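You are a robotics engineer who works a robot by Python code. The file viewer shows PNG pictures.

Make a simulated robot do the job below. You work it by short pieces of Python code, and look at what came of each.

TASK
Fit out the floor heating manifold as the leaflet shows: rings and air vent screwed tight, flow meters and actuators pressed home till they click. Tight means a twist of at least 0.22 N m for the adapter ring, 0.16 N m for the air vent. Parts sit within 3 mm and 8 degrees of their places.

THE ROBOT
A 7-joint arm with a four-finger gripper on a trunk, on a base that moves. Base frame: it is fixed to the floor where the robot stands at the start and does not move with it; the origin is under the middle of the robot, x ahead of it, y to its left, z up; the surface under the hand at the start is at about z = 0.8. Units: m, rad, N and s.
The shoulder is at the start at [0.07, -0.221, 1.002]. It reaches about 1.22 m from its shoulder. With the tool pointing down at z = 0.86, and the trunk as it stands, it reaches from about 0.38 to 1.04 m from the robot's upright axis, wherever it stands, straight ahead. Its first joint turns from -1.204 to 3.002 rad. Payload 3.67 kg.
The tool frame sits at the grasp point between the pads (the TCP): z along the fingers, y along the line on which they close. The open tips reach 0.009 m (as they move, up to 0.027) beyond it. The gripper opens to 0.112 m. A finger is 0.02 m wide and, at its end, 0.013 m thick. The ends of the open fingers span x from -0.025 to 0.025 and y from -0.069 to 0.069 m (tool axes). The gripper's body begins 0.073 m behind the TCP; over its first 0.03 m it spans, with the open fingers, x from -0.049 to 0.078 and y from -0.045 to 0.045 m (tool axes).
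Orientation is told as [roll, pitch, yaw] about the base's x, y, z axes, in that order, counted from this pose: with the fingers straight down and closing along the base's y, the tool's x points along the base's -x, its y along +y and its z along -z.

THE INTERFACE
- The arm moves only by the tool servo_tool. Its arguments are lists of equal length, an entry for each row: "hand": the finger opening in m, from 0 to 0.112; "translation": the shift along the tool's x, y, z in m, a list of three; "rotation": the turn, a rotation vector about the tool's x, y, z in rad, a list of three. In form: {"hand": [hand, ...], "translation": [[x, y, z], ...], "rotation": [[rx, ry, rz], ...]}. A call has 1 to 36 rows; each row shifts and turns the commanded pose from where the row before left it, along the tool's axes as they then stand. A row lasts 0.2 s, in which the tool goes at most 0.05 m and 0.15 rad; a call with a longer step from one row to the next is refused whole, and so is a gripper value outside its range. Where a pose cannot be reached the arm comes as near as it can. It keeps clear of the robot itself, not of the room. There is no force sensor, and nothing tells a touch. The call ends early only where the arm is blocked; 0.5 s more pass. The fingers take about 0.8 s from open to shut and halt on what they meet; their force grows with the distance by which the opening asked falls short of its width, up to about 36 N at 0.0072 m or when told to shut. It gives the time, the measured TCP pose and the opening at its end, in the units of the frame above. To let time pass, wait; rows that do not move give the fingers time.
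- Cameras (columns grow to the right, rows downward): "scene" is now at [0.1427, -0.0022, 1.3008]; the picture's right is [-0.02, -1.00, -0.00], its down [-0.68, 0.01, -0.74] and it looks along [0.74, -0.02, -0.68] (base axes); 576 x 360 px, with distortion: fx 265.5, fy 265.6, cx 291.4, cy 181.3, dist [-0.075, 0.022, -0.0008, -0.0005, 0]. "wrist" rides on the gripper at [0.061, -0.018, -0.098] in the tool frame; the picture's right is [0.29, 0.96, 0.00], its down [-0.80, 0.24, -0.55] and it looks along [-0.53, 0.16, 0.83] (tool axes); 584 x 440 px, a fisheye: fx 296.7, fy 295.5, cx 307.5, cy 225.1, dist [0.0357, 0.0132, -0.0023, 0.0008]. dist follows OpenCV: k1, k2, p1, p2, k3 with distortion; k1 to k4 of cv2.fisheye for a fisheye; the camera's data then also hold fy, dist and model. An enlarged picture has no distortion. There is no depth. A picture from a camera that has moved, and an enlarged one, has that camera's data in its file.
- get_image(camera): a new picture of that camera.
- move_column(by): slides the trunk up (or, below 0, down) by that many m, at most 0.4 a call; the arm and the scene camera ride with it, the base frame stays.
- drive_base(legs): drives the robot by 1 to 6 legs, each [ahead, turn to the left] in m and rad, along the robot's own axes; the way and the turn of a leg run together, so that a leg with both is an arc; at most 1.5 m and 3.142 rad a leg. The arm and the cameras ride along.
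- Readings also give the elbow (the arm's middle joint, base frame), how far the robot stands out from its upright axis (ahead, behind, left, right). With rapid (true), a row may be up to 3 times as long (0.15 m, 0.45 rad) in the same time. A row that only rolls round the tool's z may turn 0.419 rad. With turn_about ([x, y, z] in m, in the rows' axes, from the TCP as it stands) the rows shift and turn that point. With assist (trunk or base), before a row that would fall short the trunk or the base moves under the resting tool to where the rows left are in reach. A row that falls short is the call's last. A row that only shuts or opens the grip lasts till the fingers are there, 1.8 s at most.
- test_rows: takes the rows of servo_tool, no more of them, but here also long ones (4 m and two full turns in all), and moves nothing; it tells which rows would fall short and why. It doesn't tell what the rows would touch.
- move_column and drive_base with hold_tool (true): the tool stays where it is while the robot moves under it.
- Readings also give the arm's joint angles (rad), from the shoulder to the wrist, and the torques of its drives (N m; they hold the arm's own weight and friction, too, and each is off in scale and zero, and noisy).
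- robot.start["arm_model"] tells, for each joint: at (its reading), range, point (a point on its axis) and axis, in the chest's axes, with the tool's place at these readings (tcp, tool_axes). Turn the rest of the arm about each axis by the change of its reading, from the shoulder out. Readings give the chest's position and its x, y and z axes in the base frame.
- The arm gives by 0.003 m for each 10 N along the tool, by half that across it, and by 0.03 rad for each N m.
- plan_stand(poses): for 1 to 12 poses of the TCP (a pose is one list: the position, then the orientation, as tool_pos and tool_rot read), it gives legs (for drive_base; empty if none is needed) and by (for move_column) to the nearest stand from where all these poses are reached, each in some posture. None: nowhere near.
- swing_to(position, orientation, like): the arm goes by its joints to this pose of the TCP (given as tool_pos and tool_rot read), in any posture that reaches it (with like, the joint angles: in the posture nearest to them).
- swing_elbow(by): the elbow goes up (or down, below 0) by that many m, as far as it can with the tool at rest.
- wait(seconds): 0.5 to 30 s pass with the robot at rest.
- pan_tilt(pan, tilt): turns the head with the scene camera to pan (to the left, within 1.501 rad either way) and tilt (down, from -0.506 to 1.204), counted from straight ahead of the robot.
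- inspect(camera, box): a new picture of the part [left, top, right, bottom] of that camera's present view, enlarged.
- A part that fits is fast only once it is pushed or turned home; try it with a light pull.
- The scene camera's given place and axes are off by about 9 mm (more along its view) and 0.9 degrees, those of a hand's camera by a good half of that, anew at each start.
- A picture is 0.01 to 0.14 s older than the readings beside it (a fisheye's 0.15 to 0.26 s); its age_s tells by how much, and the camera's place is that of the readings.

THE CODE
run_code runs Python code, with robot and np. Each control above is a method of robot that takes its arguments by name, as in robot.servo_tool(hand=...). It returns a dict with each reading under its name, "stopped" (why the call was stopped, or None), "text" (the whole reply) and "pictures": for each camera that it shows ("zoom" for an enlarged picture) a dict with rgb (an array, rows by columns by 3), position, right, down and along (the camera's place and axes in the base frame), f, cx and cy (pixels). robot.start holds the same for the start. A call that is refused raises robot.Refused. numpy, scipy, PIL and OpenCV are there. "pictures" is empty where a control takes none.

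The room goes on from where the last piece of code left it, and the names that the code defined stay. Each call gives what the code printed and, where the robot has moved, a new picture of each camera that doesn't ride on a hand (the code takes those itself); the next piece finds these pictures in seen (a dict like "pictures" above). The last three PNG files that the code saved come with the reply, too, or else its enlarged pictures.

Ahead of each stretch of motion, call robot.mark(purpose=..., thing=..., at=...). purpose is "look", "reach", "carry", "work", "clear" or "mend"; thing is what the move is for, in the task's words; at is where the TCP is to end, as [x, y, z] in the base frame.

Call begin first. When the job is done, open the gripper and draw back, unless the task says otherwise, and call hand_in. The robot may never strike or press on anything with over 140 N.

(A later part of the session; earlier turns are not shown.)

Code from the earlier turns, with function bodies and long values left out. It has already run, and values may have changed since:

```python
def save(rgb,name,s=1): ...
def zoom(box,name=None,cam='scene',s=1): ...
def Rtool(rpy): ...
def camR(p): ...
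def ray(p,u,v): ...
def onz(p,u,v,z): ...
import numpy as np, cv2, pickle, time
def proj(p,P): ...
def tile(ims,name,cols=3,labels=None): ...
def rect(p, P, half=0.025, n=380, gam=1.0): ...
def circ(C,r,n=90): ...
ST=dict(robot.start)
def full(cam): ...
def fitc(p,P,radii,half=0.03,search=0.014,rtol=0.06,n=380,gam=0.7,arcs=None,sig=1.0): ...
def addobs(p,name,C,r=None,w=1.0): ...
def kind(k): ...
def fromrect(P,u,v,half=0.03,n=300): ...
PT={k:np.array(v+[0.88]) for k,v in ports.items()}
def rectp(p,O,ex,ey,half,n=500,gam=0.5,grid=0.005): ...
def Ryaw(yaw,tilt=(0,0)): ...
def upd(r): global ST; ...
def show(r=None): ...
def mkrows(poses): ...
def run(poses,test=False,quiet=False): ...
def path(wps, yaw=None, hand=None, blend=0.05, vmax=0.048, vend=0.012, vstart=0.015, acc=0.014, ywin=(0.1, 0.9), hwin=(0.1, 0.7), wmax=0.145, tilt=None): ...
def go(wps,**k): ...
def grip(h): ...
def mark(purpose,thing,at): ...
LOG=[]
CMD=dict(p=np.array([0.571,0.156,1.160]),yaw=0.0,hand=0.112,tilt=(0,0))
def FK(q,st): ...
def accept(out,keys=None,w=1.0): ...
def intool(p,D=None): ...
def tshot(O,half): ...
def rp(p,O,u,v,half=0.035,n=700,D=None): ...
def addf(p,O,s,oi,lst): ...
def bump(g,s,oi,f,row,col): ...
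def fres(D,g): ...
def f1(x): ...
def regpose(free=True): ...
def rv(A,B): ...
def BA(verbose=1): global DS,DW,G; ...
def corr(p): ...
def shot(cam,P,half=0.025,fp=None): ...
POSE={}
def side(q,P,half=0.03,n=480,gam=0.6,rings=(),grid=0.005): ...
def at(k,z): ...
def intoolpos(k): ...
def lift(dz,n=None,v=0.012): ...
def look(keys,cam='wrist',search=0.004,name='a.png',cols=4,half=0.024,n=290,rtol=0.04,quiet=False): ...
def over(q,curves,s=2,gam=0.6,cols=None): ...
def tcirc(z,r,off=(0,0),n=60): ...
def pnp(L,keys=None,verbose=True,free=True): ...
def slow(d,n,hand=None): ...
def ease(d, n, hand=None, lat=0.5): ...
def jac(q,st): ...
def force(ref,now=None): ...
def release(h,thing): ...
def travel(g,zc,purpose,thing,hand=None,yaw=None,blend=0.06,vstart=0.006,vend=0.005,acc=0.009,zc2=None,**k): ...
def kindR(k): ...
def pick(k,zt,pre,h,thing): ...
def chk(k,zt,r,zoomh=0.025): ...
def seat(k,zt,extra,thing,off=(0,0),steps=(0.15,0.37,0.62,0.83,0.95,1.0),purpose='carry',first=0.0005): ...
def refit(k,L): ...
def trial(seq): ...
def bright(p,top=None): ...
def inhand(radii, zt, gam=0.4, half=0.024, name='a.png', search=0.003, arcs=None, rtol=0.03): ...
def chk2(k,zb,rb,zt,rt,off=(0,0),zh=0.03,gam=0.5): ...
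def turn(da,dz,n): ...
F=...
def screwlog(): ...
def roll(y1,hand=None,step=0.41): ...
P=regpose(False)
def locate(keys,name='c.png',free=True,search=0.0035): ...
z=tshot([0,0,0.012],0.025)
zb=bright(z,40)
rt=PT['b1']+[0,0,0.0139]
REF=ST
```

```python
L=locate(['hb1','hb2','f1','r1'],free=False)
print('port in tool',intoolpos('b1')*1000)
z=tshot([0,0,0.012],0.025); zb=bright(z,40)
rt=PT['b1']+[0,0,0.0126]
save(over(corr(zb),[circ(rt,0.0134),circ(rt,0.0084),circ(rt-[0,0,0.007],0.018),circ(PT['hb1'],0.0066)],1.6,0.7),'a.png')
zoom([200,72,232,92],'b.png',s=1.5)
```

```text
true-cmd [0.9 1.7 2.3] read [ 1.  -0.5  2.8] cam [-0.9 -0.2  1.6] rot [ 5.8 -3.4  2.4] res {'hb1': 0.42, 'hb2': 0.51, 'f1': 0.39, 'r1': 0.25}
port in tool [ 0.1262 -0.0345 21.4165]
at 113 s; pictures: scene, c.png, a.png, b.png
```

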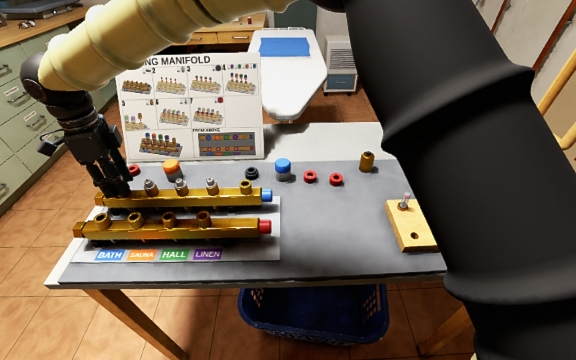

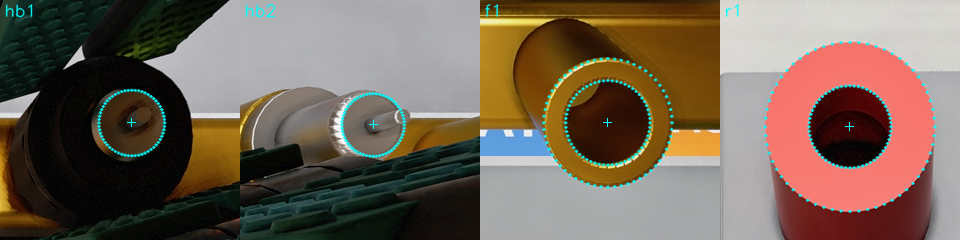

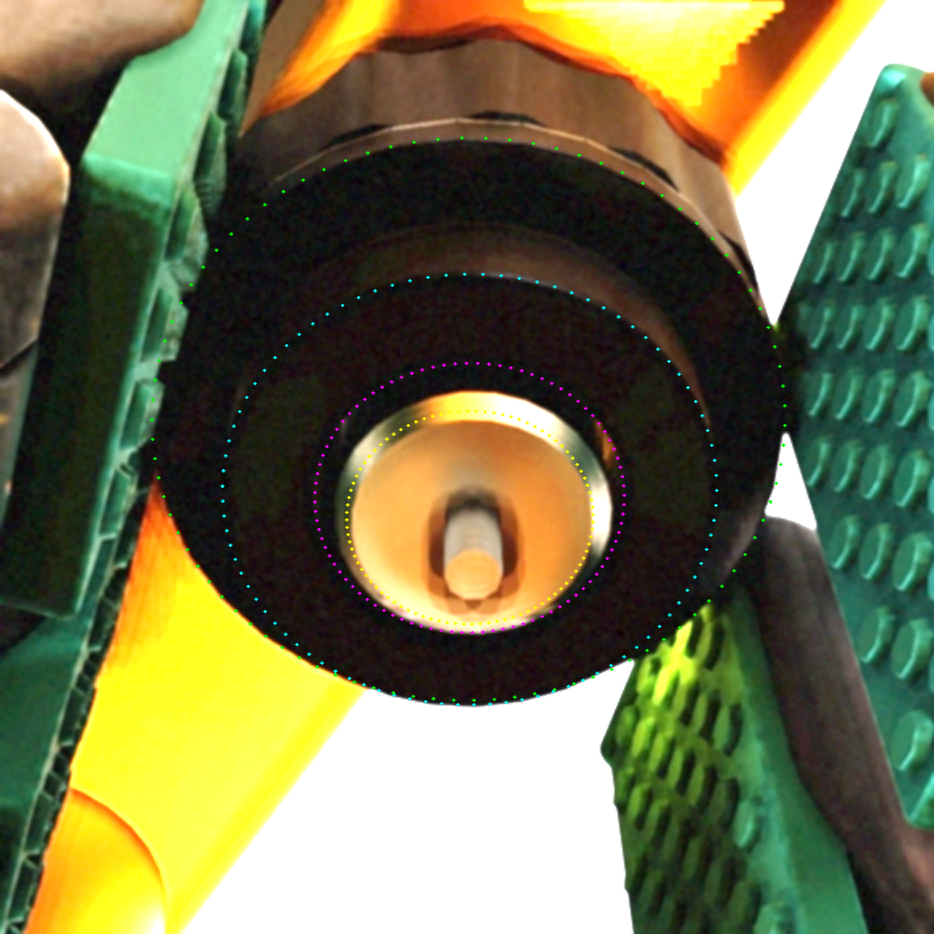

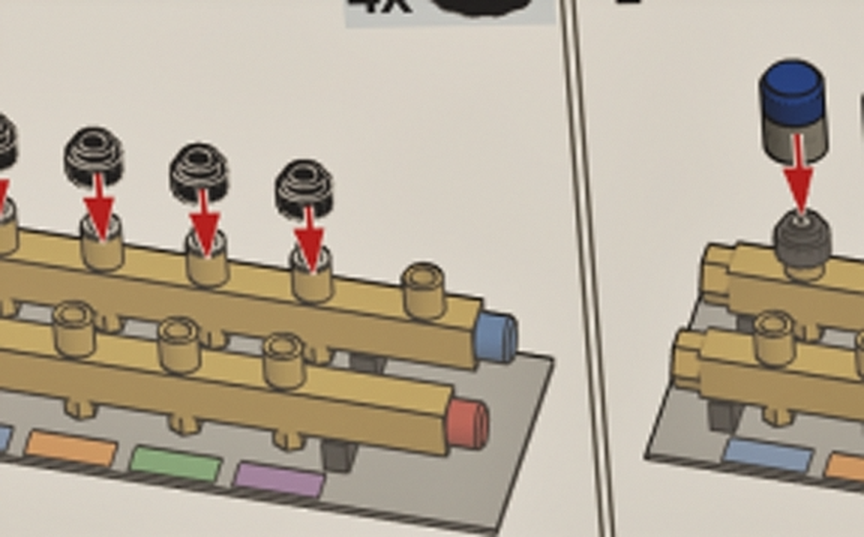

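```python
run([(CMD['p'].copy(),CMD['yaw'],0.047)]+roll(3.14,0.047))
L=locate(['hb1','f1','ib3','hb3','hb4'])
d=intoolpos('b1'); print('port in tool',d*1000)
REF=ST
P=POSE[ST['time']]; c=P['R']@[d[0],d[1],0]; c[2]=0
if np.linalg.norm(c)<0.0006: c*=0
run([(CMD['p']+c,CMD['yaw'],0.030)]); print(force(REF))
y0=CMD['yaw']+np.radians(912)
for i in range(10):
    turn(0.43,-0.00012-(0.0004 if i==0 else 0),3); screwlog()
    if ST['joint torques'][6]>0.45 or ST['joint torques'][6]<0.05: break
```

```text
t 116.1 pos [0.5843, 0.3801, 0.9162] err [ 0.7 -0.6  2.9] rot [-0.001, -0.002, -3.135] grip 0.0472 stop None
   q [1.817, -0.166, 1.583, 1.429, -1.325, -1.576, -1.55] tau [61.45, 7.0, 18.42, -5.43, 0.03, -0.09, 0.32] chest z 1.0021
true-cmd [0.3 1.4 1.8] read [ 0.8 -0.4  2.8] cam [-1.5 -0.3  2.7] rot [-0.4  1.2  3.2] res {'hb1': 0.29, 'f1': 0.19, 'ib3': 0.47, 'hb3': 0.15}
port in tool [ 0.6244 -0.5042 20.914 ]
t 117.3 pos [0.5846, 0.3805, 0.916] err [ 0.3 -0.7  2.7] rot [0.0, -0.006, -3.139] grip 0.034 stop None
   q [1.815, -0.166, 1.583, 1.426, -1.323, -1.576, -1.55] tau [61.62, 8.96, 18.97, -7.05, -1.09, -0.11, 0.27] chest z 1.0021
[-4.3 -0.   0. ]
937 cmdz 0.9128 F [-5.4 -0.4  3.3] [0.5845, 0.3805, 0.9159] yawerr 0.01 t7 0.18 q7 -1.127 0.034
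961 cmdz 0.9126 F [-5.8 -0.4  0.1] [0.5847, 0.3805, 0.9158] yawerr 0.009 t7 0.32 q7 -0.707 0.034
986 cmdz 0.9125 F [-7.3 -1.1 -0.3] [0.5847, 0.3806, 0.9156] yawerr 0.01 t7 0.23 q7 -0.29 0.034
1011 cmdz 0.9124 F [-8.5 -0.7  2. ] [0.5848, 0.3806, 0.9155] yawerr 0.008 t7 0.42 q7 0.131 0.034
1035 cmdz 0.9123 F [-5.2 -2.6 -3.2] [0.5839, 0.382, 0.9146] yawerr 0.002 t7 0.3 q7 0.545 0.034
1060 cmdz 0.9122 F [-4.   1.2 -3.9] [0.5839, 0.3819, 0.9145] yawerr 0.006 t7 0.3 q7 0.955 0.034
1084 cmdz 0.912 F [-8.1  0.8 -3.3] [0.584, 0.3819, 0.9144] yawerr 0.01 t7 0.39 q7 1.353 0.034
1109 cmdz 0.9119 F [-4.8  1.4 -5.3] [0.5839, 0.382, 0.9145] yawerr 0.026 t7 1.0 q7 1.74 0.0344
at 125 s; pictures: scene, c.png
```

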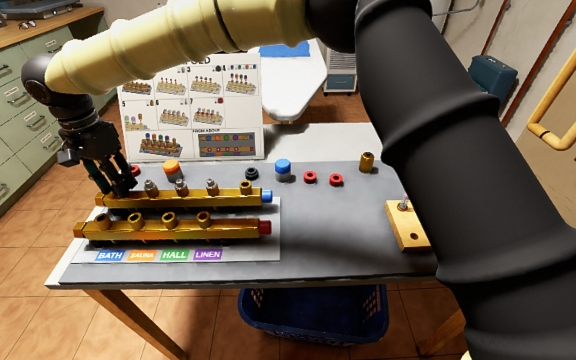

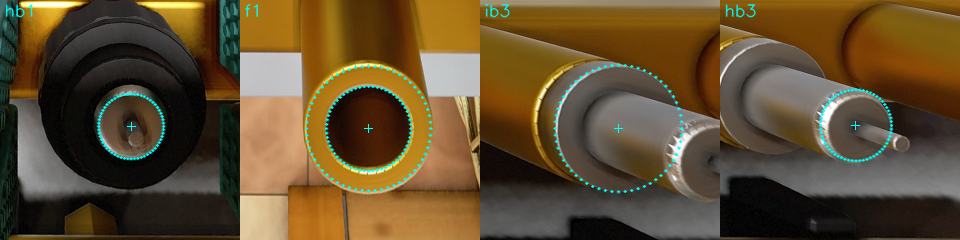

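```python
release(0.048,'adapter ring')
g=np.array([PT['k2'][0]-0.0007,PT['k2'][1]-0.002,0.8445])
travel(g,0.975,'reach','adapter ring',hand=0.054,yaw=np.pi/2,zc2=0.955,ywin=(0.1,0.8),hwin=(0.15,0.6),blend=0.05)
_fitc=fitc
def fitc(p,P,radii,**k):
    if len(radii)==2 and abs(radii[0]-0.0135)<0.00025 and radii[1]>0.0083 and k.get('gam',0.7)>=0.4:
        k['gam']=0.35; k['sig']=1.5
    return _fitc(p,P,radii,**k)
L=locate(['k2','k1','orange','ib4','hb4'][:1])
print(intoolpos('k2')*1000,L['k2'][3])
z=tshot([0,0,0.012],0.025); zb=bright(z,25); rt=PT['k2']
a=over(corr(zb),[circ(rt,0.0134),circ(rt,0.0084),circ(rt-[0,0,0.007],0.018)],1.2,0.7)
z=shot('scene',PT['b1']+[0,0,0.005],0.03); rt=PT['b1']+[0,0,0.012]
tile([a,over(corr(z),[circ(rt,0.0134),circ(rt-[0,0,0.021],0.0183),circ(PT['hb1'],0.0066)],1.3,0.5)],'a.png',2)
```

```text
t 131.1 pos [0.7041, 0.0989, 0.8483] err [2.4 0.5 3.8] rot [-0.001, 0.0, 1.58] grip 0.0538 stop None
   q [1.827, 0.33, 1.379, 1.703, -1.34, -1.435, -0.244] tau [67.27, 0.44, 19.53, -4.59, -0.12, -0.07, 0.3] chest z 1.0038
true-cmd [3.4 1.5 3. ] read [2.6 0.4 3.6] cam [2.2 0.3 2. ] rot [-0.1  1.8 11. ] res {'k2': 0.1}
[-0.5135  2.6684 13.4058] [0.0135 0.0089]
at 132 s; pictures: scene, c.png, a.png
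```

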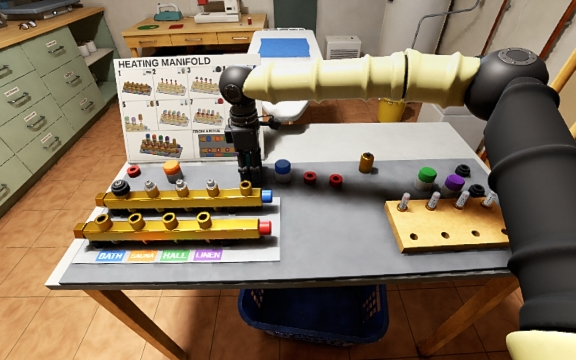

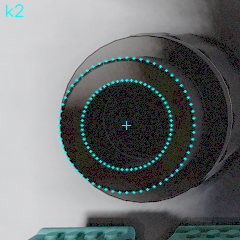

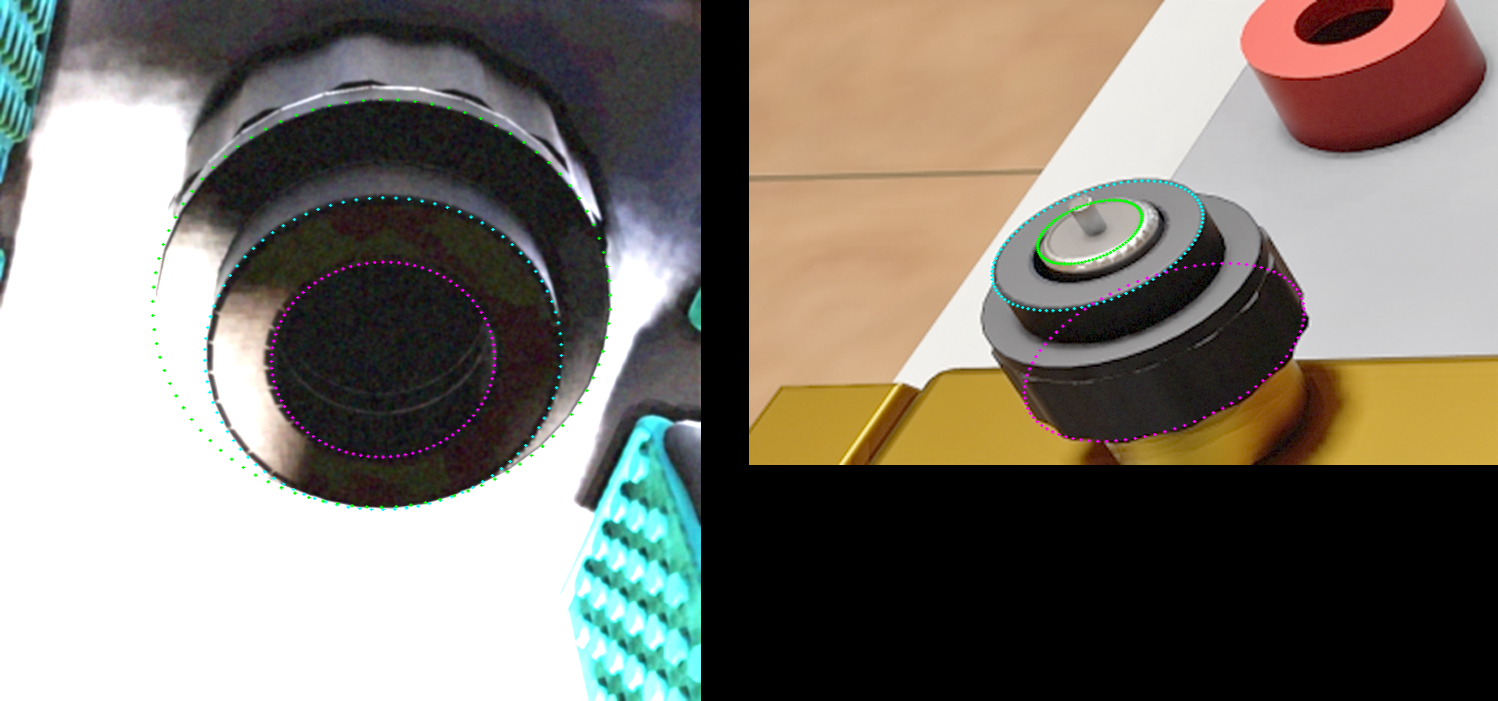

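```python
def resync(f=1.0,fr=1.0):
    P=POSE[ST['time']]; e=rv(P['R'],Ryaw(CMD['yaw'],CMD['tilt']))
    CMD['p']=CMD['p']+f*(P['p']-CMD['p']); CMD['yaw']+=fr*e[2]; CMD['tilt']=tuple(np.array(CMD['tilt'])+fr*e[:2])
_path=path
def path(wps,**k):
    k.setdefault('tilt',(0,0)); return _path(wps,**k)
def pick(k,zt,pre,h,thing,n=1):
    P=POSE[ST['time']]; d=PT[k]-(P['p']+P['R']@[0,0,zt]); p=CMD['p'].copy(); g=p+d; h0=CMD['hand']
    print('pick corr',np.round(d*1000,1)); mark('reach',thing,g)
    run([(p+d*(i+1)/n,CMD['yaw'],h0+(pre-h0)*(i+1)/n) for i in range(n)]+[(g,CMD['yaw'],h)])
resync(0.8)
pick('k2',0.0085,0.044,0.030,'adapter ring',n=2)
upd(robot.wait(seconds=0.5)); regpose(); C,C2,v=inhand([0.0134,0.0084],0.0085)
b=PT['b2']
for y1,y2 in ((4.5,-1.9),(4.55,-2.05),(4.65,-2.2)):
    seq=[([0.70,0.1,0.97],CMD['yaw'],0.03),([0.64,0.2,0.97],3.0,0.03),([b[0],b[1],0.96],y1,0.03),([b[0],b[1],0.92],y1,0.03)]+[([b[0],b[1],0.92],y,0.03) for y in np.linspace(y1,y2,17)[1:]]
    print(y1,y2,trial(seq))
```

```text
pick corr [-2.7  0.5 -4.9]
t 133.0 pos [0.7032, 0.1006, 0.843] err [1.5 0.5 1. ] rot [0.001, 0.0, 1.582] grip 0.0352 stop None
   q [1.826, 0.33, 1.374, 1.71, -1.344, -1.426, -0.239] tau [65.82, 1.17, 19.3, -5.21, -0.2, -0.05, 0.24] chest z 1.0038
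in hand at [0.26 0.08 8.5 ] r [13.47  8.97] by size [ 2.19 -0.51  5.01]
4.5 -1.9 every row is in reach
4.55 -2.05 would fall short: row 20 (row 20: the arm would meet the robot's body; short by 0.0 m and 0.192 rad; another posture of the arm reaches the last pose; with assist the robot looks for a place from which the rows are in reach)
4.65 -2.2 would fall short: row 20 (row 20: the arm would meet the robot's body; short by 0.0 m and 0.332 rad; another posture of the arm reaches the last pose; with assist the robot looks for a place from which the rows are in reach)
at 134 s; pictures: scene, a.png
```

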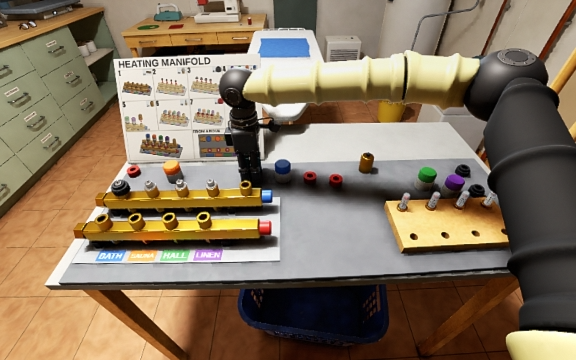

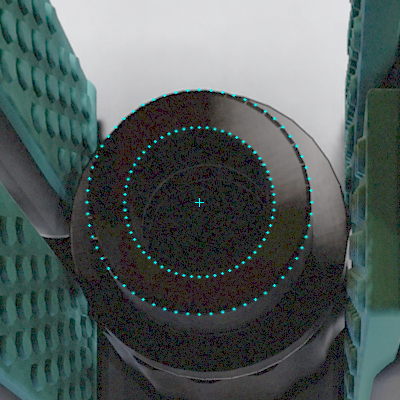

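```python
for y1,y2 in ((4.7,-1.85),(4.8,-1.85)):
    seq=[([0.70,0.1,0.97],CMD['yaw'],0.03),([0.64,0.2,0.97],3.0,0.03),([b[0],b[1],0.96],y1,0.03),([b[0],b[1],0.92],y1,0.03)]+[([b[0],b[1],0.92],y,0.03) for y in np.linspace(y1,y2,17)[1:]]+[([b[0],b[1],0.92],y,0.03) for y in np.linspace(y2,y1,12)[1:]]
    print(y1,y2,trial(seq))
YA,YB=4.68,-1.83
h=np.array([b[0],b[1],0.934])
p0=CMD['p'].copy(); ps=path([[p0[0],p0[1],0.975],[h[0],h[1],0.975],h],yaw=YA,vstart=0.004,vend=0.005,acc=0.008,ywin=(0.08,0.9),blend=0.05)
t=run(ps,test=True)['text']; print(len(ps),t); assert 'every' in t
mark('carry','adapter ring',h); run(ps)
PT['hb1']=PT['b1']+[0,0,0.0145]
L=locate(['hb1','f1','f2','f3','ib3','hb3','hb4','orange','r1'])
print('port in tool',intoolpos('b2')*1000)
C,C2,v=inhand([0.0134,0.0084],0.0085,name=None)
chk2('b2',0.0295,0.0183,0.0085,0.0134,C[:2])
```

```text
4.7 -1.85 would fall short: row 3, 4 (row 3: joint 7 at its end (1 is at the shoulder); short by 0.003 m and 0.035 rad; another posture of the arm reaches the last pose; with assist the robot looks for a place from which the rows are in reach)
4.8 -1.85 would fall short: row 3, 4, 31 (row 3: joint 7 at its end (1 is at the shoulder); short by 0.012 m and 0.14 rad; another posture of the arm reaches the last pose; with assist the robot looks for a place from which the rows are in reach)
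28 every row is in reach
t 139.3 pos [0.5991, 0.2896, 0.9726] err [ 14.7 -23.   38.6] rot [0.003, -0.003, -1.647] grip 0.0352 stop None
   q [1.588, -0.049, 1.922, 1.573, -1.555, -1.923, -3.011] tau [63.22, 0.47, 19.1, -0.52, -0.16, -0.04, 0.3] chest z 1.0066
true-cmd [ 15.6 -22.4  38.8] read [ 15.5 -24.3  38.9] cam [ 15.3 -23.2  38.1] rot [ -2.9  -4.  -43.6] res {'f2': 0.17, 'f3': 0.08, 'ib3': 3.55, 'hb3': 1.19, 'hb4': 0.29, 'orange': 0.26}
port in tool [ 21.4086 -17.5714  78.4263]
in hand at [0.14 0.12 8.5 ] r [13.27  8.54] by size [0.34 0.06 8.15]
at 140 s; pictures: scene, c.png, a.png
```

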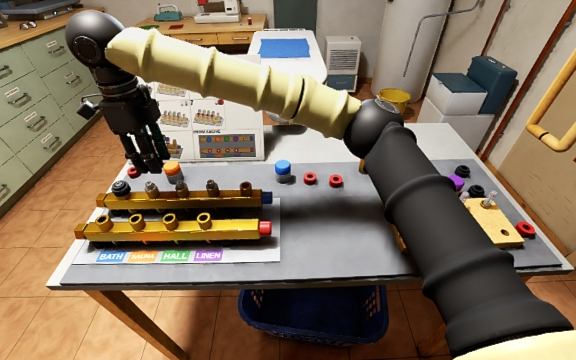

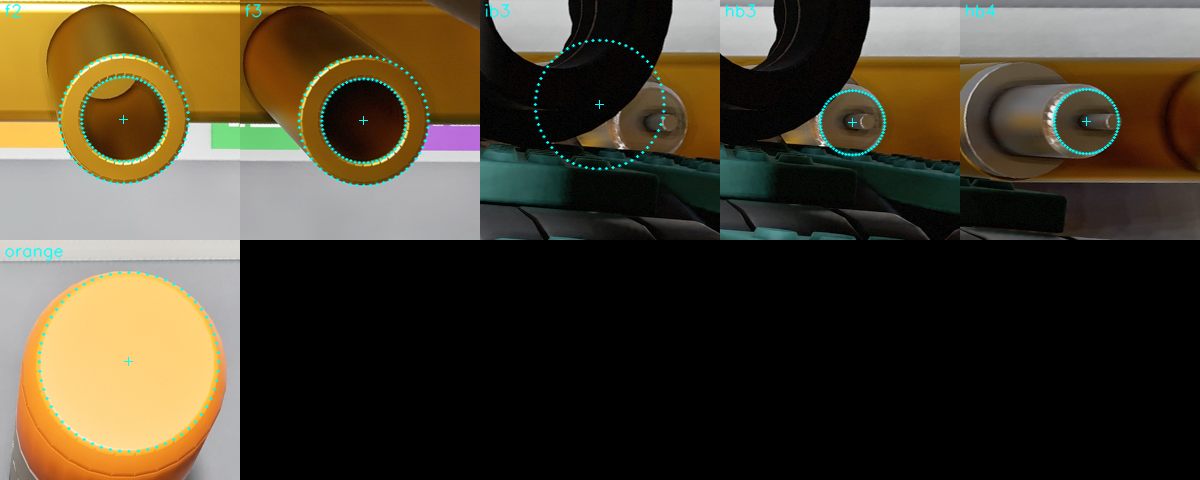

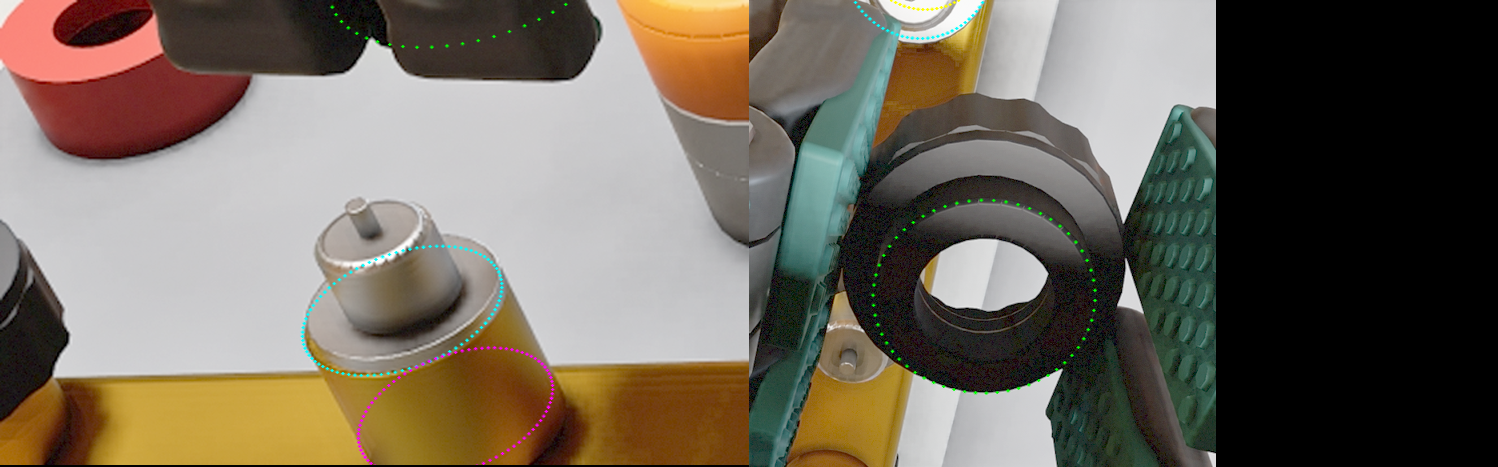

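```python
print(LOG[-2]['text'][:400])
def run(poses,test=False,quiet=False):
    poses=[(np.array(a[0],float),a[1],a[2],tuple(a[3]) if len(a)>3 else CMD['tilt']) for a in poses]
    if test: return robot.test_rows(**mkrows(poses))
    for i in range(0,len(poses),36):
        ch=poses[i:i+36]
        r=upd(robot.servo_tool(**mkrows(ch)))
        CMD.update(p=ch[-1][0].copy(),yaw=ch[-1][1],hand=ch[-1][2],tilt=ch[-1][3])
        if r['stopped'] or 'short' in r['text'] or np.linalg.norm(np.array(r['tool_pos'])-CMD['p'])>0.02: print('STOPPED',r['text']); raise RuntimeError('stopped')
    if not quiet: show()
    return r
resync(1.0); print(CMD)
h=np.array([b[0],b[1],0.952]); mark('carry','adapter ring',h)
go([[b[0],b[1],0.968],h],yaw=4.42,vstart=0.008,vend=0.006,acc=0.006,ywin=(0,0.7),blend=0.015)
L=locate(['f2','f3','hb4','orange','hb3'])
print('port in tool',intoolpos('b2')*1000)
```

```text
time: 139.3
tool_pos: [0.5991, 0.2896, 0.9726]
tool_rot: [0.003, -0.003, -1.647]
grip_width: 0.0352
joint angles: [1.588, -0.049, 1.922, 1.573, -1.555, -1.923, -3.011]
joint torques: [63.22, 0.47, 19.1, -0.52, -0.16, -0.04, 0.3]
elbow: [0.5849, -0.1593, 1.0278]
out of reach, approached as far as the arm can: row 25 (row 25: joint 7 at its end (1 is at the shoulder); short by 0.006 m and 0.035 rad)
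{'p': array([0.6   , 0.2902, 0.9728]), 'yaw': np.float64(4.636434809003608), 'hand': 0.03, 'tilt': (np.float64(-0.0029078054370749794), np.float64(-0.004047633878568387))}
t 141.0 pos [0.5823, 0.3101, 0.9525] err [-2.1 -2.5  0.5] rot [-0.001, 0.0, -1.865] grip 0.0352 stop None
   q [1.693, -0.049, 1.777, 1.574, -1.445, -1.766, -2.77] tau [61.65, 3.36, 19.44, -1.89, 0.06, -0.03, 0.21] chest z 1.0042
true-cmd [-1.8 -0.5 -0.5] read [-2.1 -2.7  0.1] cam [-3.4 -1.2 -0.7] rot [ 1.9  0.9 -1.7] res {'f2': 0.5, 'f3': 2.87, 'hb4': 0.12, 'orange': 0.05, 'hb3': 0.86}
port in tool [ 0.8894  1.7019 57.3064]
at 141 s; pictures: scene, c.png
```

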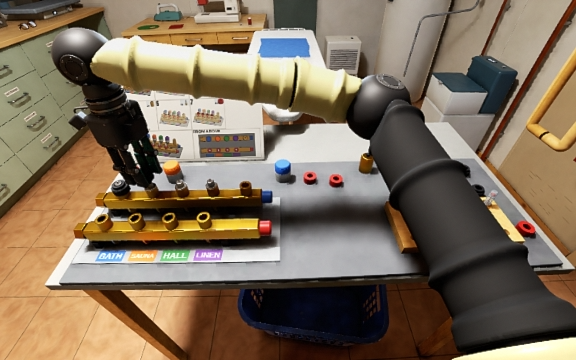

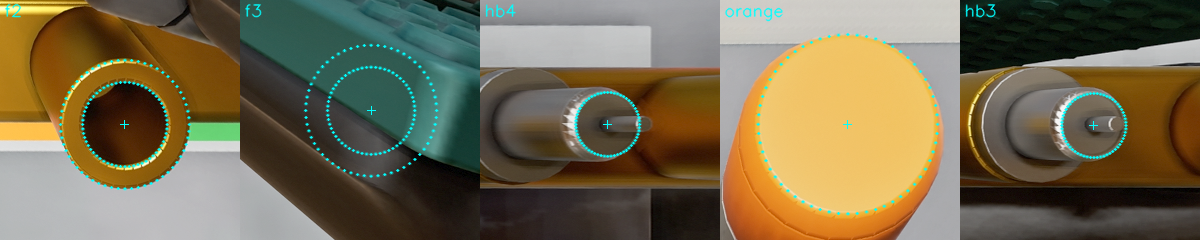

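```python
P=POSE[ST['time']]; d=PT['b2']-(P['p']+P['R']@[0.0002,0,0.0365]); resync(0.7)
run(ease(d,4))
L=locate(['f2','f1','hb4','orange','hb3','r1','ib3'])
print('port in tool',intoolpos('b2')*1000)
C,C2,v=inhand([0.0134,0.0084],0.0085,name=None)
chk2('b2',0.0295,0.0183,0.0085,0.0134,C[:2])
```

```text
t 142.7 pos [0.5831, 0.3115, 0.931] err [-1.8 -1.   0.1] rot [-0.003, 0.0, -1.865] grip 0.0352 stop None
   q [1.719, -0.038, 1.705, 1.587, -1.417, -1.695, -2.775] tau [62.93, 4.13, 19.47, -3.33, -0.1, -0.01, 0.26] chest z 1.0069
true-cmd [-1.3 -0.   0.8] read [-2.1 -1.3  1. ] cam [-1.9 -1.   0.7] rot [-1.  -1.1  1.6] res {'f2': 0.26, 'f1': 0.21, 'hb4': 0.06, 'orange': 0.23, 'hb3': 0.86, 'ib3': 0.55}
port in tool [ 0.3055  0.6611 37.3943]
in hand at [ 0.02 -0.11  8.5 ] r [13.28  8.28] by size [-0.64  0.09  9.69]
at 143 s; pictures: scene, c.png, a.png
```

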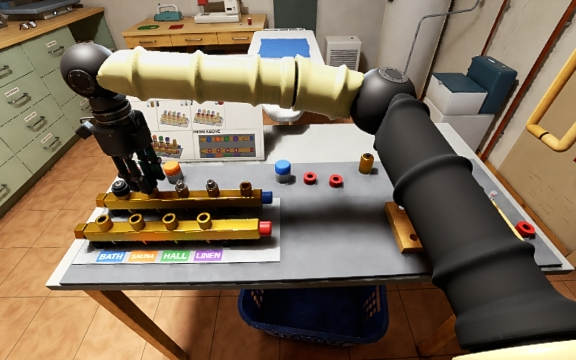

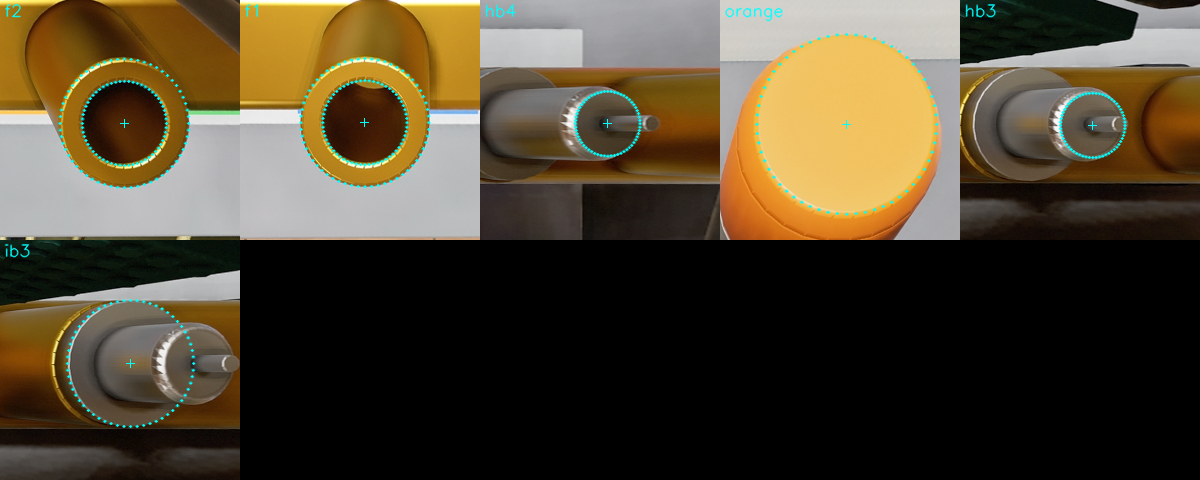

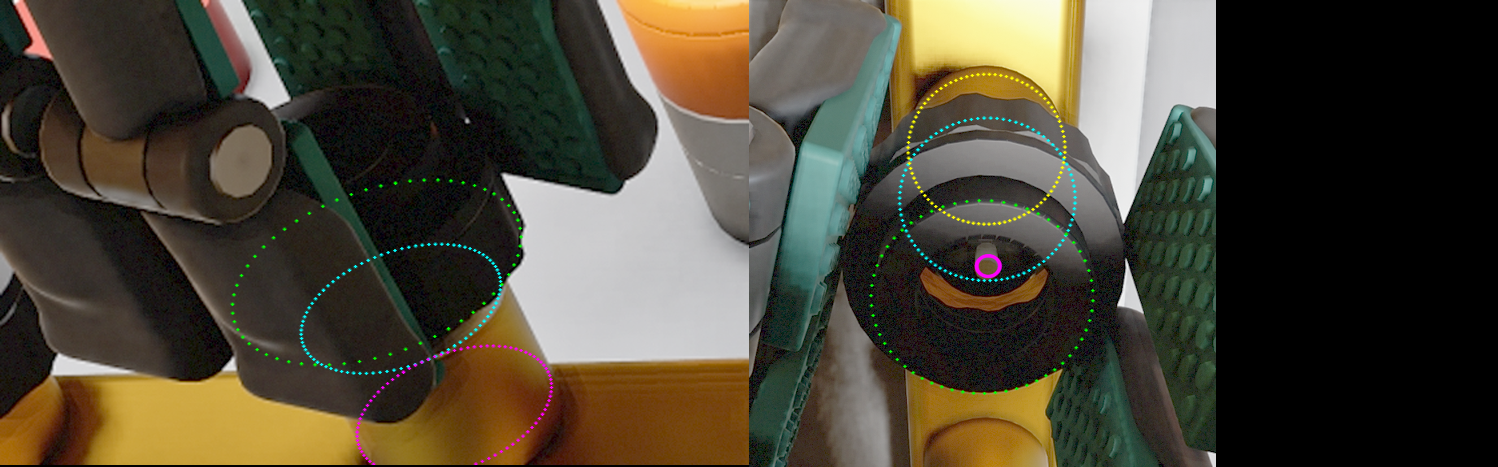

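```python
REF=seat('b2',0.025,0.0022,'adapter ring',off=(0.0001,-0.0001),steps=(0.3,0.62,0.87,1.0))
F=force(REF); assert 2<F[2]<16
TOT=0
def stroke(y1,pitch=0.0015,extra=0.0):
    global TOT
    y=CMD['yaw']; ps=roll(y1); dz=[-(pitch*(y-p[1])/(2*np.pi)+extra*(y-p[1])/(y-y1)) for p in ps]
    try:
        run([(p[0]+[0,0,d],p[1],p[2]) for p,d in zip(ps,dz)],quiet=True)
    except robot.Refused as e:
        print('refused',e); run(ps,quiet=True)
    TOT+=y-y1
    print('total',round(np.degrees(TOT)),'cmdz',round(CMD['p'][2],4),'F',force(REF),ST['tool_pos'],'yawerr',round(((ST['tool_rot'][2]-CMD['yaw']+np.pi)%(2*np.pi)-np.pi),3),'t7',ST['joint torques'][6],'q7',ST['joint angles'][6],ST['grip_width'])
mark('work','adapter ring',CMD['p']-[0,0,0.0045])
stroke(-1.5)
L=locate(['hb2','f1','f2','hb1','r1','hb3'],free=False); print('port in tool',intoolpos('b2')*1000)
def ringview(k,h):
    z=tshot([0,0,0.012],0.025); zb=bright(z,40); rt=PT[k]+[0,0,h]
    save(over(corr(zb),[circ(rt,0.0134),circ(rt,0.0084),circ(rt-[0,0,0.007],0.018),circ(PT['h'+k],0.0066)],1.2,0.7),'a.png')
ringview('b2',0.015)
```

```text
seat corr [  0.8  -0.  -12.4]
t 144.4 pos [0.5821, 0.3103, 0.9168] err [-3.6 -2.2  0.5] rot [-0.003, -0.002, -1.865] grip 0.0352 stop None
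   q [1.71, -0.037, 1.684, 1.593, -1.426, -1.676, -2.775] tau [62.79, 1.81, 19.73, -4.18, -0.41, 0.06, 0.28] chest z 1.0068
force [-1.9 -1.2 -0.2]
Traceback (most recent call last):
  File "code60", line 2, in <module>
    F=force(REF); assert 2<F[2]<16
                         ^^^^^^^^^
AssertionError
at 144 s; pictures: scene
```

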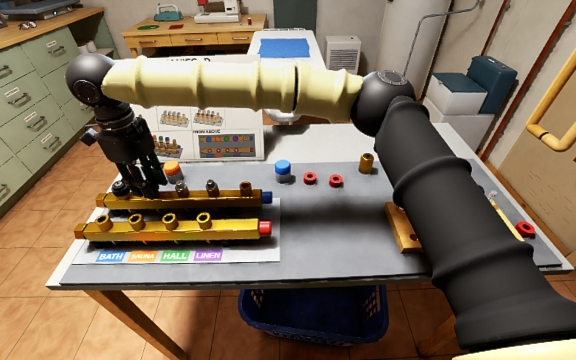

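```python
REF=LOG[-2]
L=locate(['hb2','f2','f1','hb4','orange','hb3'],free=False)
print('port in tool',intoolpos('b2')*1000, force(REF))
C,C2,v=inhand([0.0134,0.0084],0.0085,name=None)
def ringview(k,h):
    z=tshot([0,0,0.012],0.025); zb=bright(z,40); rt=PT[k]+[0,0,h]
    save(over(corr(zb),[circ(rt,0.0134),circ(rt,0.0084),circ(rt-[0,0,0.007],0.018),circ(PT['h'+k],0.0066)],1.2,0.7),'a.png')
ringview('b2',0.0155)
```

```text
true-cmd [-1.8 -0.7 -0.2] read [-3.4 -1.8  0.5] cam [-2.7 -1.1 -1.1] rot [-2.2  0.1  1.6] res {'hb2': 0.15, 'f2': 0.15, 'f1': 0.05, 'hb4': 0.1, 'orange': 0.56, 'hb3': 0.78}
port in tool [ 0.9493  0.2889 21.8376] [-2.  -2.7 -0. ]
in hand at [-1.38  0.65  8.5 ] r [13.74  8.35] by size [-0.82  0.48  7.52]
at 145 s; pictures: scene, c.png, a.png
```

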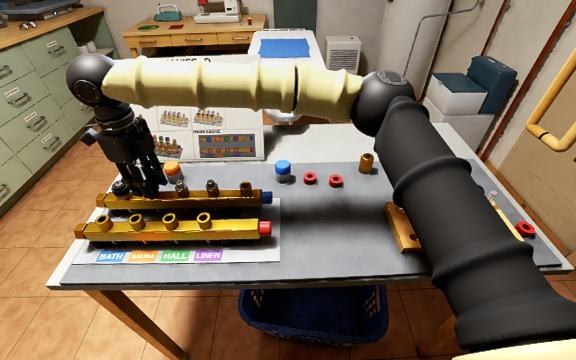

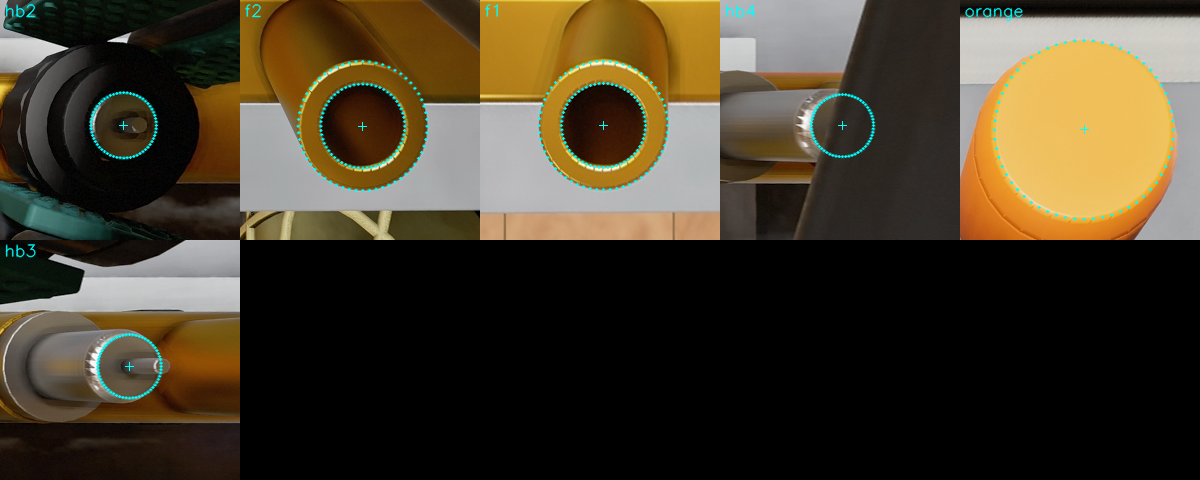

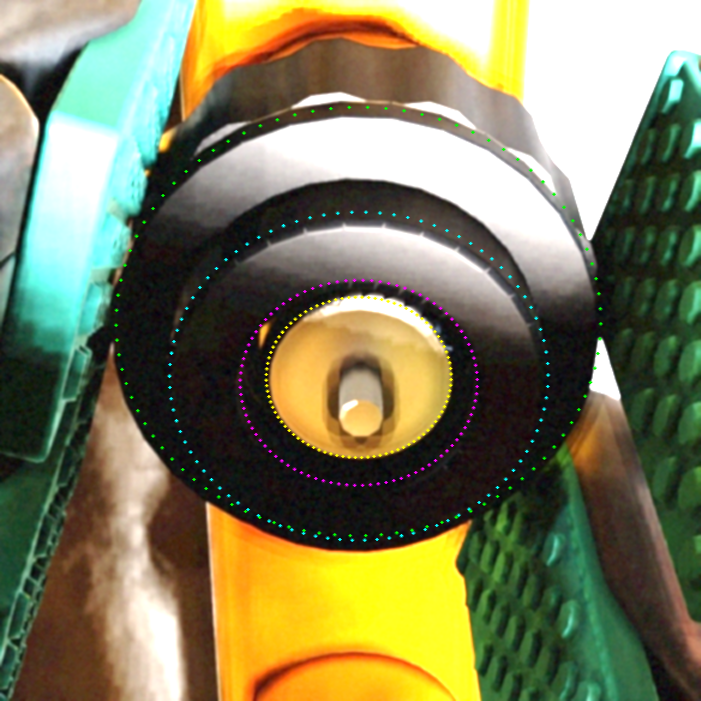

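```python
P=POSE[ST['time']]; c=P['R']@[0.0007,0.0002,0]; c[2]=-0.0022
mark('work','adapter ring',CMD['p']+c)
run(slow(c,2)); print(force(REF))
```

```text
t 145.3 pos [0.5824, 0.3107, 0.9168] err [-3.7 -2.4  2.7] rot [-0.002, -0.003, -1.863] grip 0.0352 stop None
   q [1.71, -0.037, 1.682, 1.59, -1.424, -1.676, -2.777] tau [61.67, 2.44, 18.88, -4.7, -1.04, 0.53, 0.36] chest z 1.007
[-4.4 -3.4  2.2]
at 145 s; pictures: scene
```

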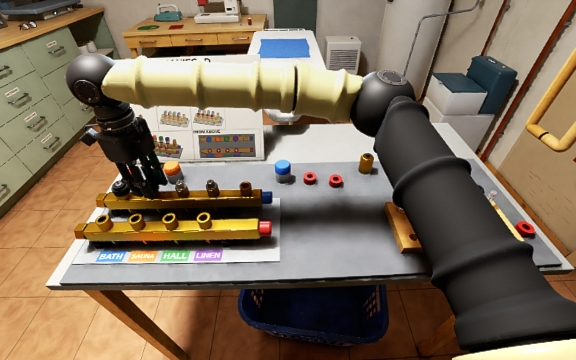

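```python
TOT=0
def stroke(y1,pitch=0.0015,extra=0.0,lat=(0,0)):
    global TOT
    y=CMD['yaw']; ps=roll(y1); us=[(y-p[1])/(y-y1) for p in ps]; D=pitch*(y-y1)/(2*np.pi)+extra
    try:
        run([(p[0]+[lat[0]*min(1,4*u),lat[1]*min(1,4*u),-D*u],p[1],p[2]) for p,u in zip(ps,us)],quiet=True)
    except robot.Refused as e:
        print('refused',e); run(ps,quiet=True)
    TOT+=y-y1
    print('total',round(np.degrees(TOT)),'cmdz',round(CMD['p'][2],4),'F',force(REF),ST['tool_pos'],'yawerr',round(((ST['tool_rot'][2]-CMD['yaw']+np.pi)%(2*np.pi)-np.pi),3),'t7',ST['joint torques'][6],'q7',ST['joint angles'][6],ST['grip_width'])
mark('work','adapter ring',CMD['p']-[0,0,0.0045])
stroke(-1.5,lat=(-0.0006,-0.0005))
L=locate(['hb2','f1','f2','hb1','r1','hb3'],free=False); print('port in tool',intoolpos('b2')*1000)
ringview('b2',0.015)
```

```text
total 339 cmdz 0.9126 F [-7.5 -0.9 -0.7] [0.5839, 0.3103, 0.9144] yawerr -0.005 t7 0.23 q7 2.939 0.0352
true-cmd [-1.3 -1.2  1. ] read [-1.6 -2.2  1.8] cam [-3.4 -2.4  1.2] rot [ 2.9  4.3 -7.6] res {'hb2': 0.07, 'f2': 0.37, 'hb3': 0.54}
port in tool [ 1.0777  0.3631 19.3965]
at 149 s; pictures: scene, c.png, a.png
```

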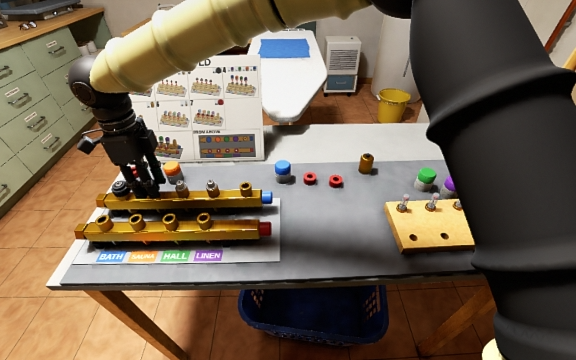

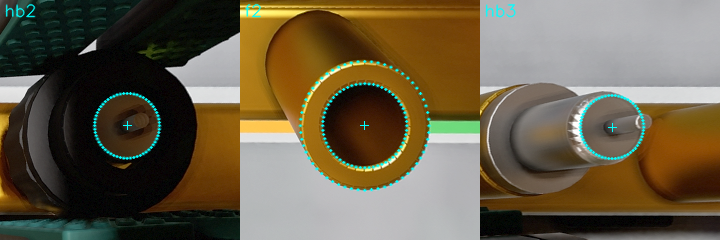

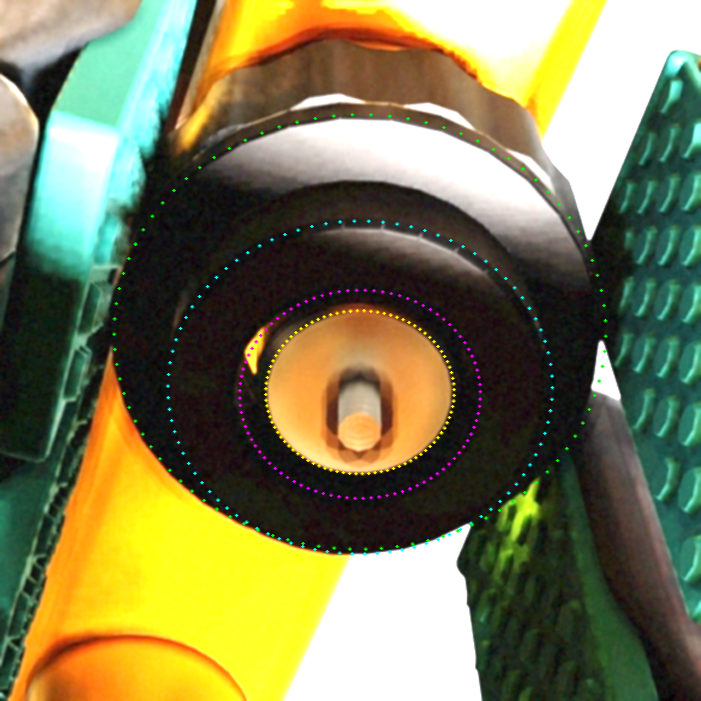

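```python
def rewind(k,y1,op,keys,zt,hand,dz=0.0):
    global REF
    ps=roll(y1,op); n=len(ps)
    run([(CMD['p'].copy(),CMD['yaw'],op)]+[(p[0]+[0,0,dz*(i+1)/n],p[1],p[2]) for i,p in enumerate(ps)],quiet=True)
    L=locate(keys); d=intoolpos(k); print('port in tool',np.round(d*1000,2)); REF=ST
    return L
def regrip(k,zt,hand):
    P=POSE[ST['time']]; c=PT[k]-(P['p']+P['R']@[0,0,zt])
    if np.linalg.norm(c[:2])<0.0005: c[:2]=0
    if abs(c[2])<0.001: c[2]=0
    print('regrip corr',np.round(c*1000,1)); assert np.linalg.norm(c)<0.005
    run([(CMD['p']+c,CMD['yaw'],hand)],quiet=True); print(ST['grip_width'],force(REF))
L=rewind('b2',4.3,0.045,['hb2','f2','f1','hb4','orange','hb3'],0.023,0.030,dz=0.003)
regrip('b2',0.023,0.030)
stroke(-1.4,extra=0.0003)
```

```text
true-cmd [-1.1  0.3 -0.2] read [-1.7 -0.3 -0.1] cam [-2.1 -0.3 -1.2] rot [-0.3  5.1  1.5] res {'hb2': 0.09, 'f2': 0.15, 'f1': 0.14, 'hb4': 0.07, 'orange': 0.29, 'hb3': 0.79}
port in tool [-0.22  0.25 21.28]
regrip corr [0.  0.  1.7]
0.0342 [-1.2 -0.9  3.6]
total 666 cmdz 0.9157 F [-8.9  1.4 -1. ] [0.5836, 0.3107, 0.916] yawerr -0.007 t7 0.18 q7 2.854 0.0342
at 158 s; pictures: scene, c.png
```

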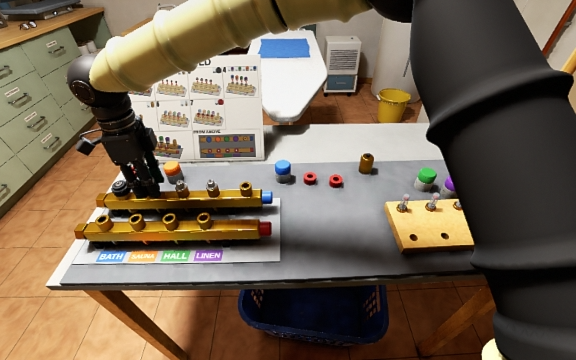

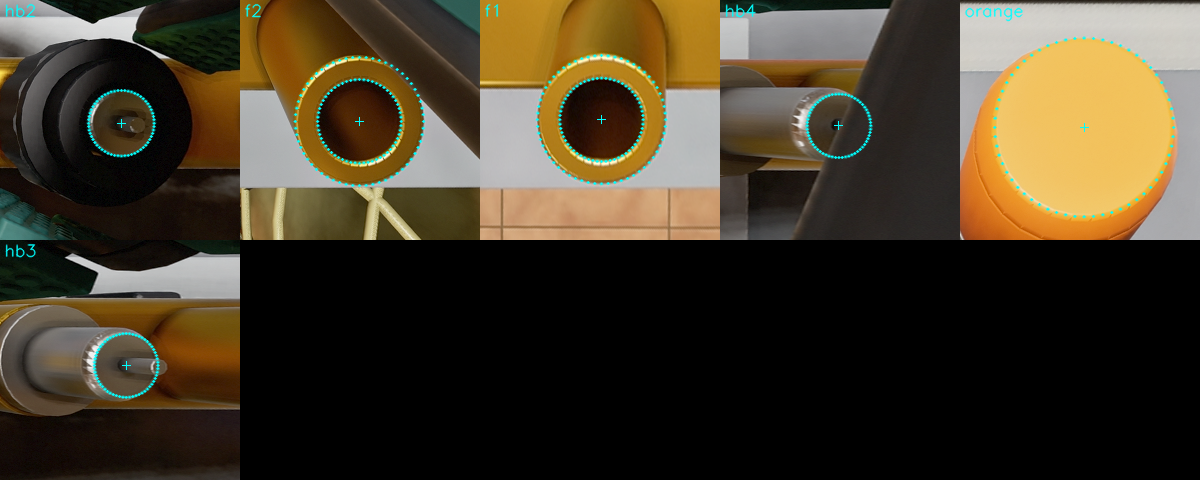

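```python
L=rewind('b2',4.3,0.045,['hb2','f2','f1','orange'],0.022,0.030,dz=0.0005)
ringview('b2',0.0138)
regrip('b2',0.022,0.030)
stroke(-1.4,extra=0.0003)
```

```text
true-cmd [-1.6 -0.2  0.5] read [-3.  -0.2 -0.4] cam [-2.8 -1.9 -0.2] rot [-0.6  2.8 -3.7] res {'hb2': 0.1, 'f2': 0.05, 'f1': 0.04, 'orange': 0.19}
port in tool [ 0.38  0.47 22.5 ]
regrip corr [0.6 0.2 0. ]
0.0342 [-1.3  0.  -2.4]
total 992 cmdz 0.9145 F [-12.4  -0.5  -7.1] [0.584, 0.312, 0.9155] yawerr -0.011 t7 0.24 q7 2.864 0.0341
at 167 s; pictures: scene, c.png, a.png
```

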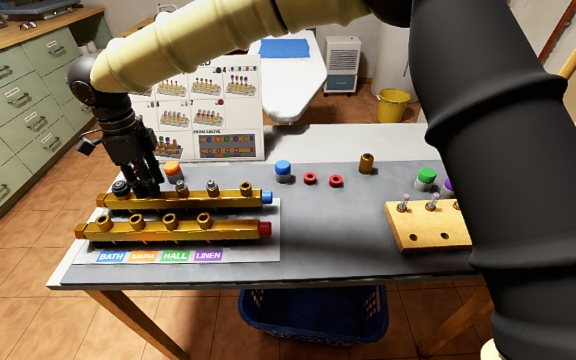

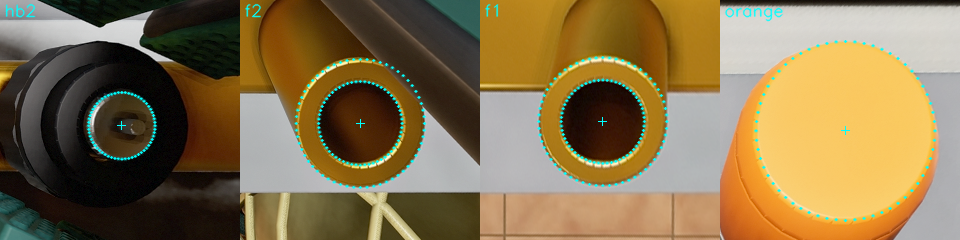

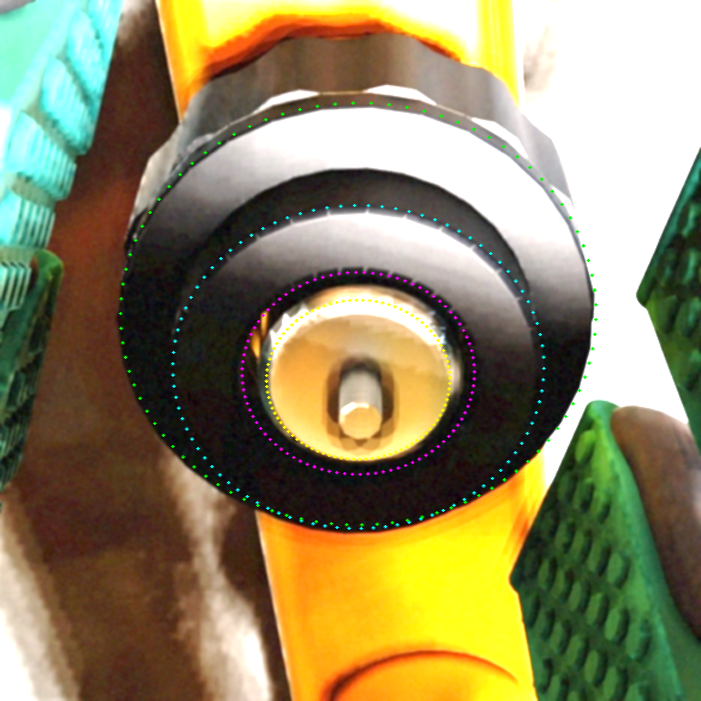

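```python
L=rewind('b2',2.7,0.045,['hb2','f2','f1','hb4','hb1','orange','r1'],0.021,0.030)
regrip('b2',0.021,0.030)
def tighten(base=0.30,goal=0.38,step=0.12,nmax=14):
    global TOT
    for i in range(nmax):
        turn(step,-0.00003,1); TOT+=step; t=ST['joint torques'][6]-base
        print(round(np.degrees(TOT)),'t7',round(t,2),'yawerr',round(((ST['tool_rot'][2]-CMD['yaw']+np.pi)%(2*np.pi)-np.pi),3),ST['tool_pos'][2],ST['grip_width'])
        if t>goal: return True
    return False
stroke(CMD['yaw']-np.radians(1078)+TOT)
if ST['joint torques'][6]<0.68: print(tighten())
```

```text
true-cmd [-1.1 -0.2 -0.4] read [-1.4 -0.  -0.1] cam [-2.5 -1.4  0. ] rot [-3.2  3.3 -5. ] res {'hb2': 0.33, 'f2': 0.3, 'f1': 0.23, 'hb1': 1.75}
port in tool [-0.47  0.18 19.9 ]
regrip corr [0.  0.  1.1]
0.0344 [-1.4  0.  -2.5]
total 1078 cmdz 0.9153 F [-4.   1.3 -4.2] [0.5843, 0.3112, 0.9164] yawerr -0.002 t7 0.36 q7 0.4 0.0344
1085 t7 0.06 yawerr -0.003 0.9164 0.0344
1092 t7 0.01 yawerr -0.003 0.9164 0.0344
1099 t7 0.21 yawerr -0.004 0.9163 0.0344
1106 t7 0.19 yawerr 0.005 0.914 0.0344
1112 t7 0.17 yawerr 0.007 0.9139 0.0339
1119 t7 0.25 yawerr 0.004 0.9137 0.0339
1126 t7 0.4 yawerr 0.005 0.9138 0.0339
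True
at 177 s; pictures: scene, c.png
```

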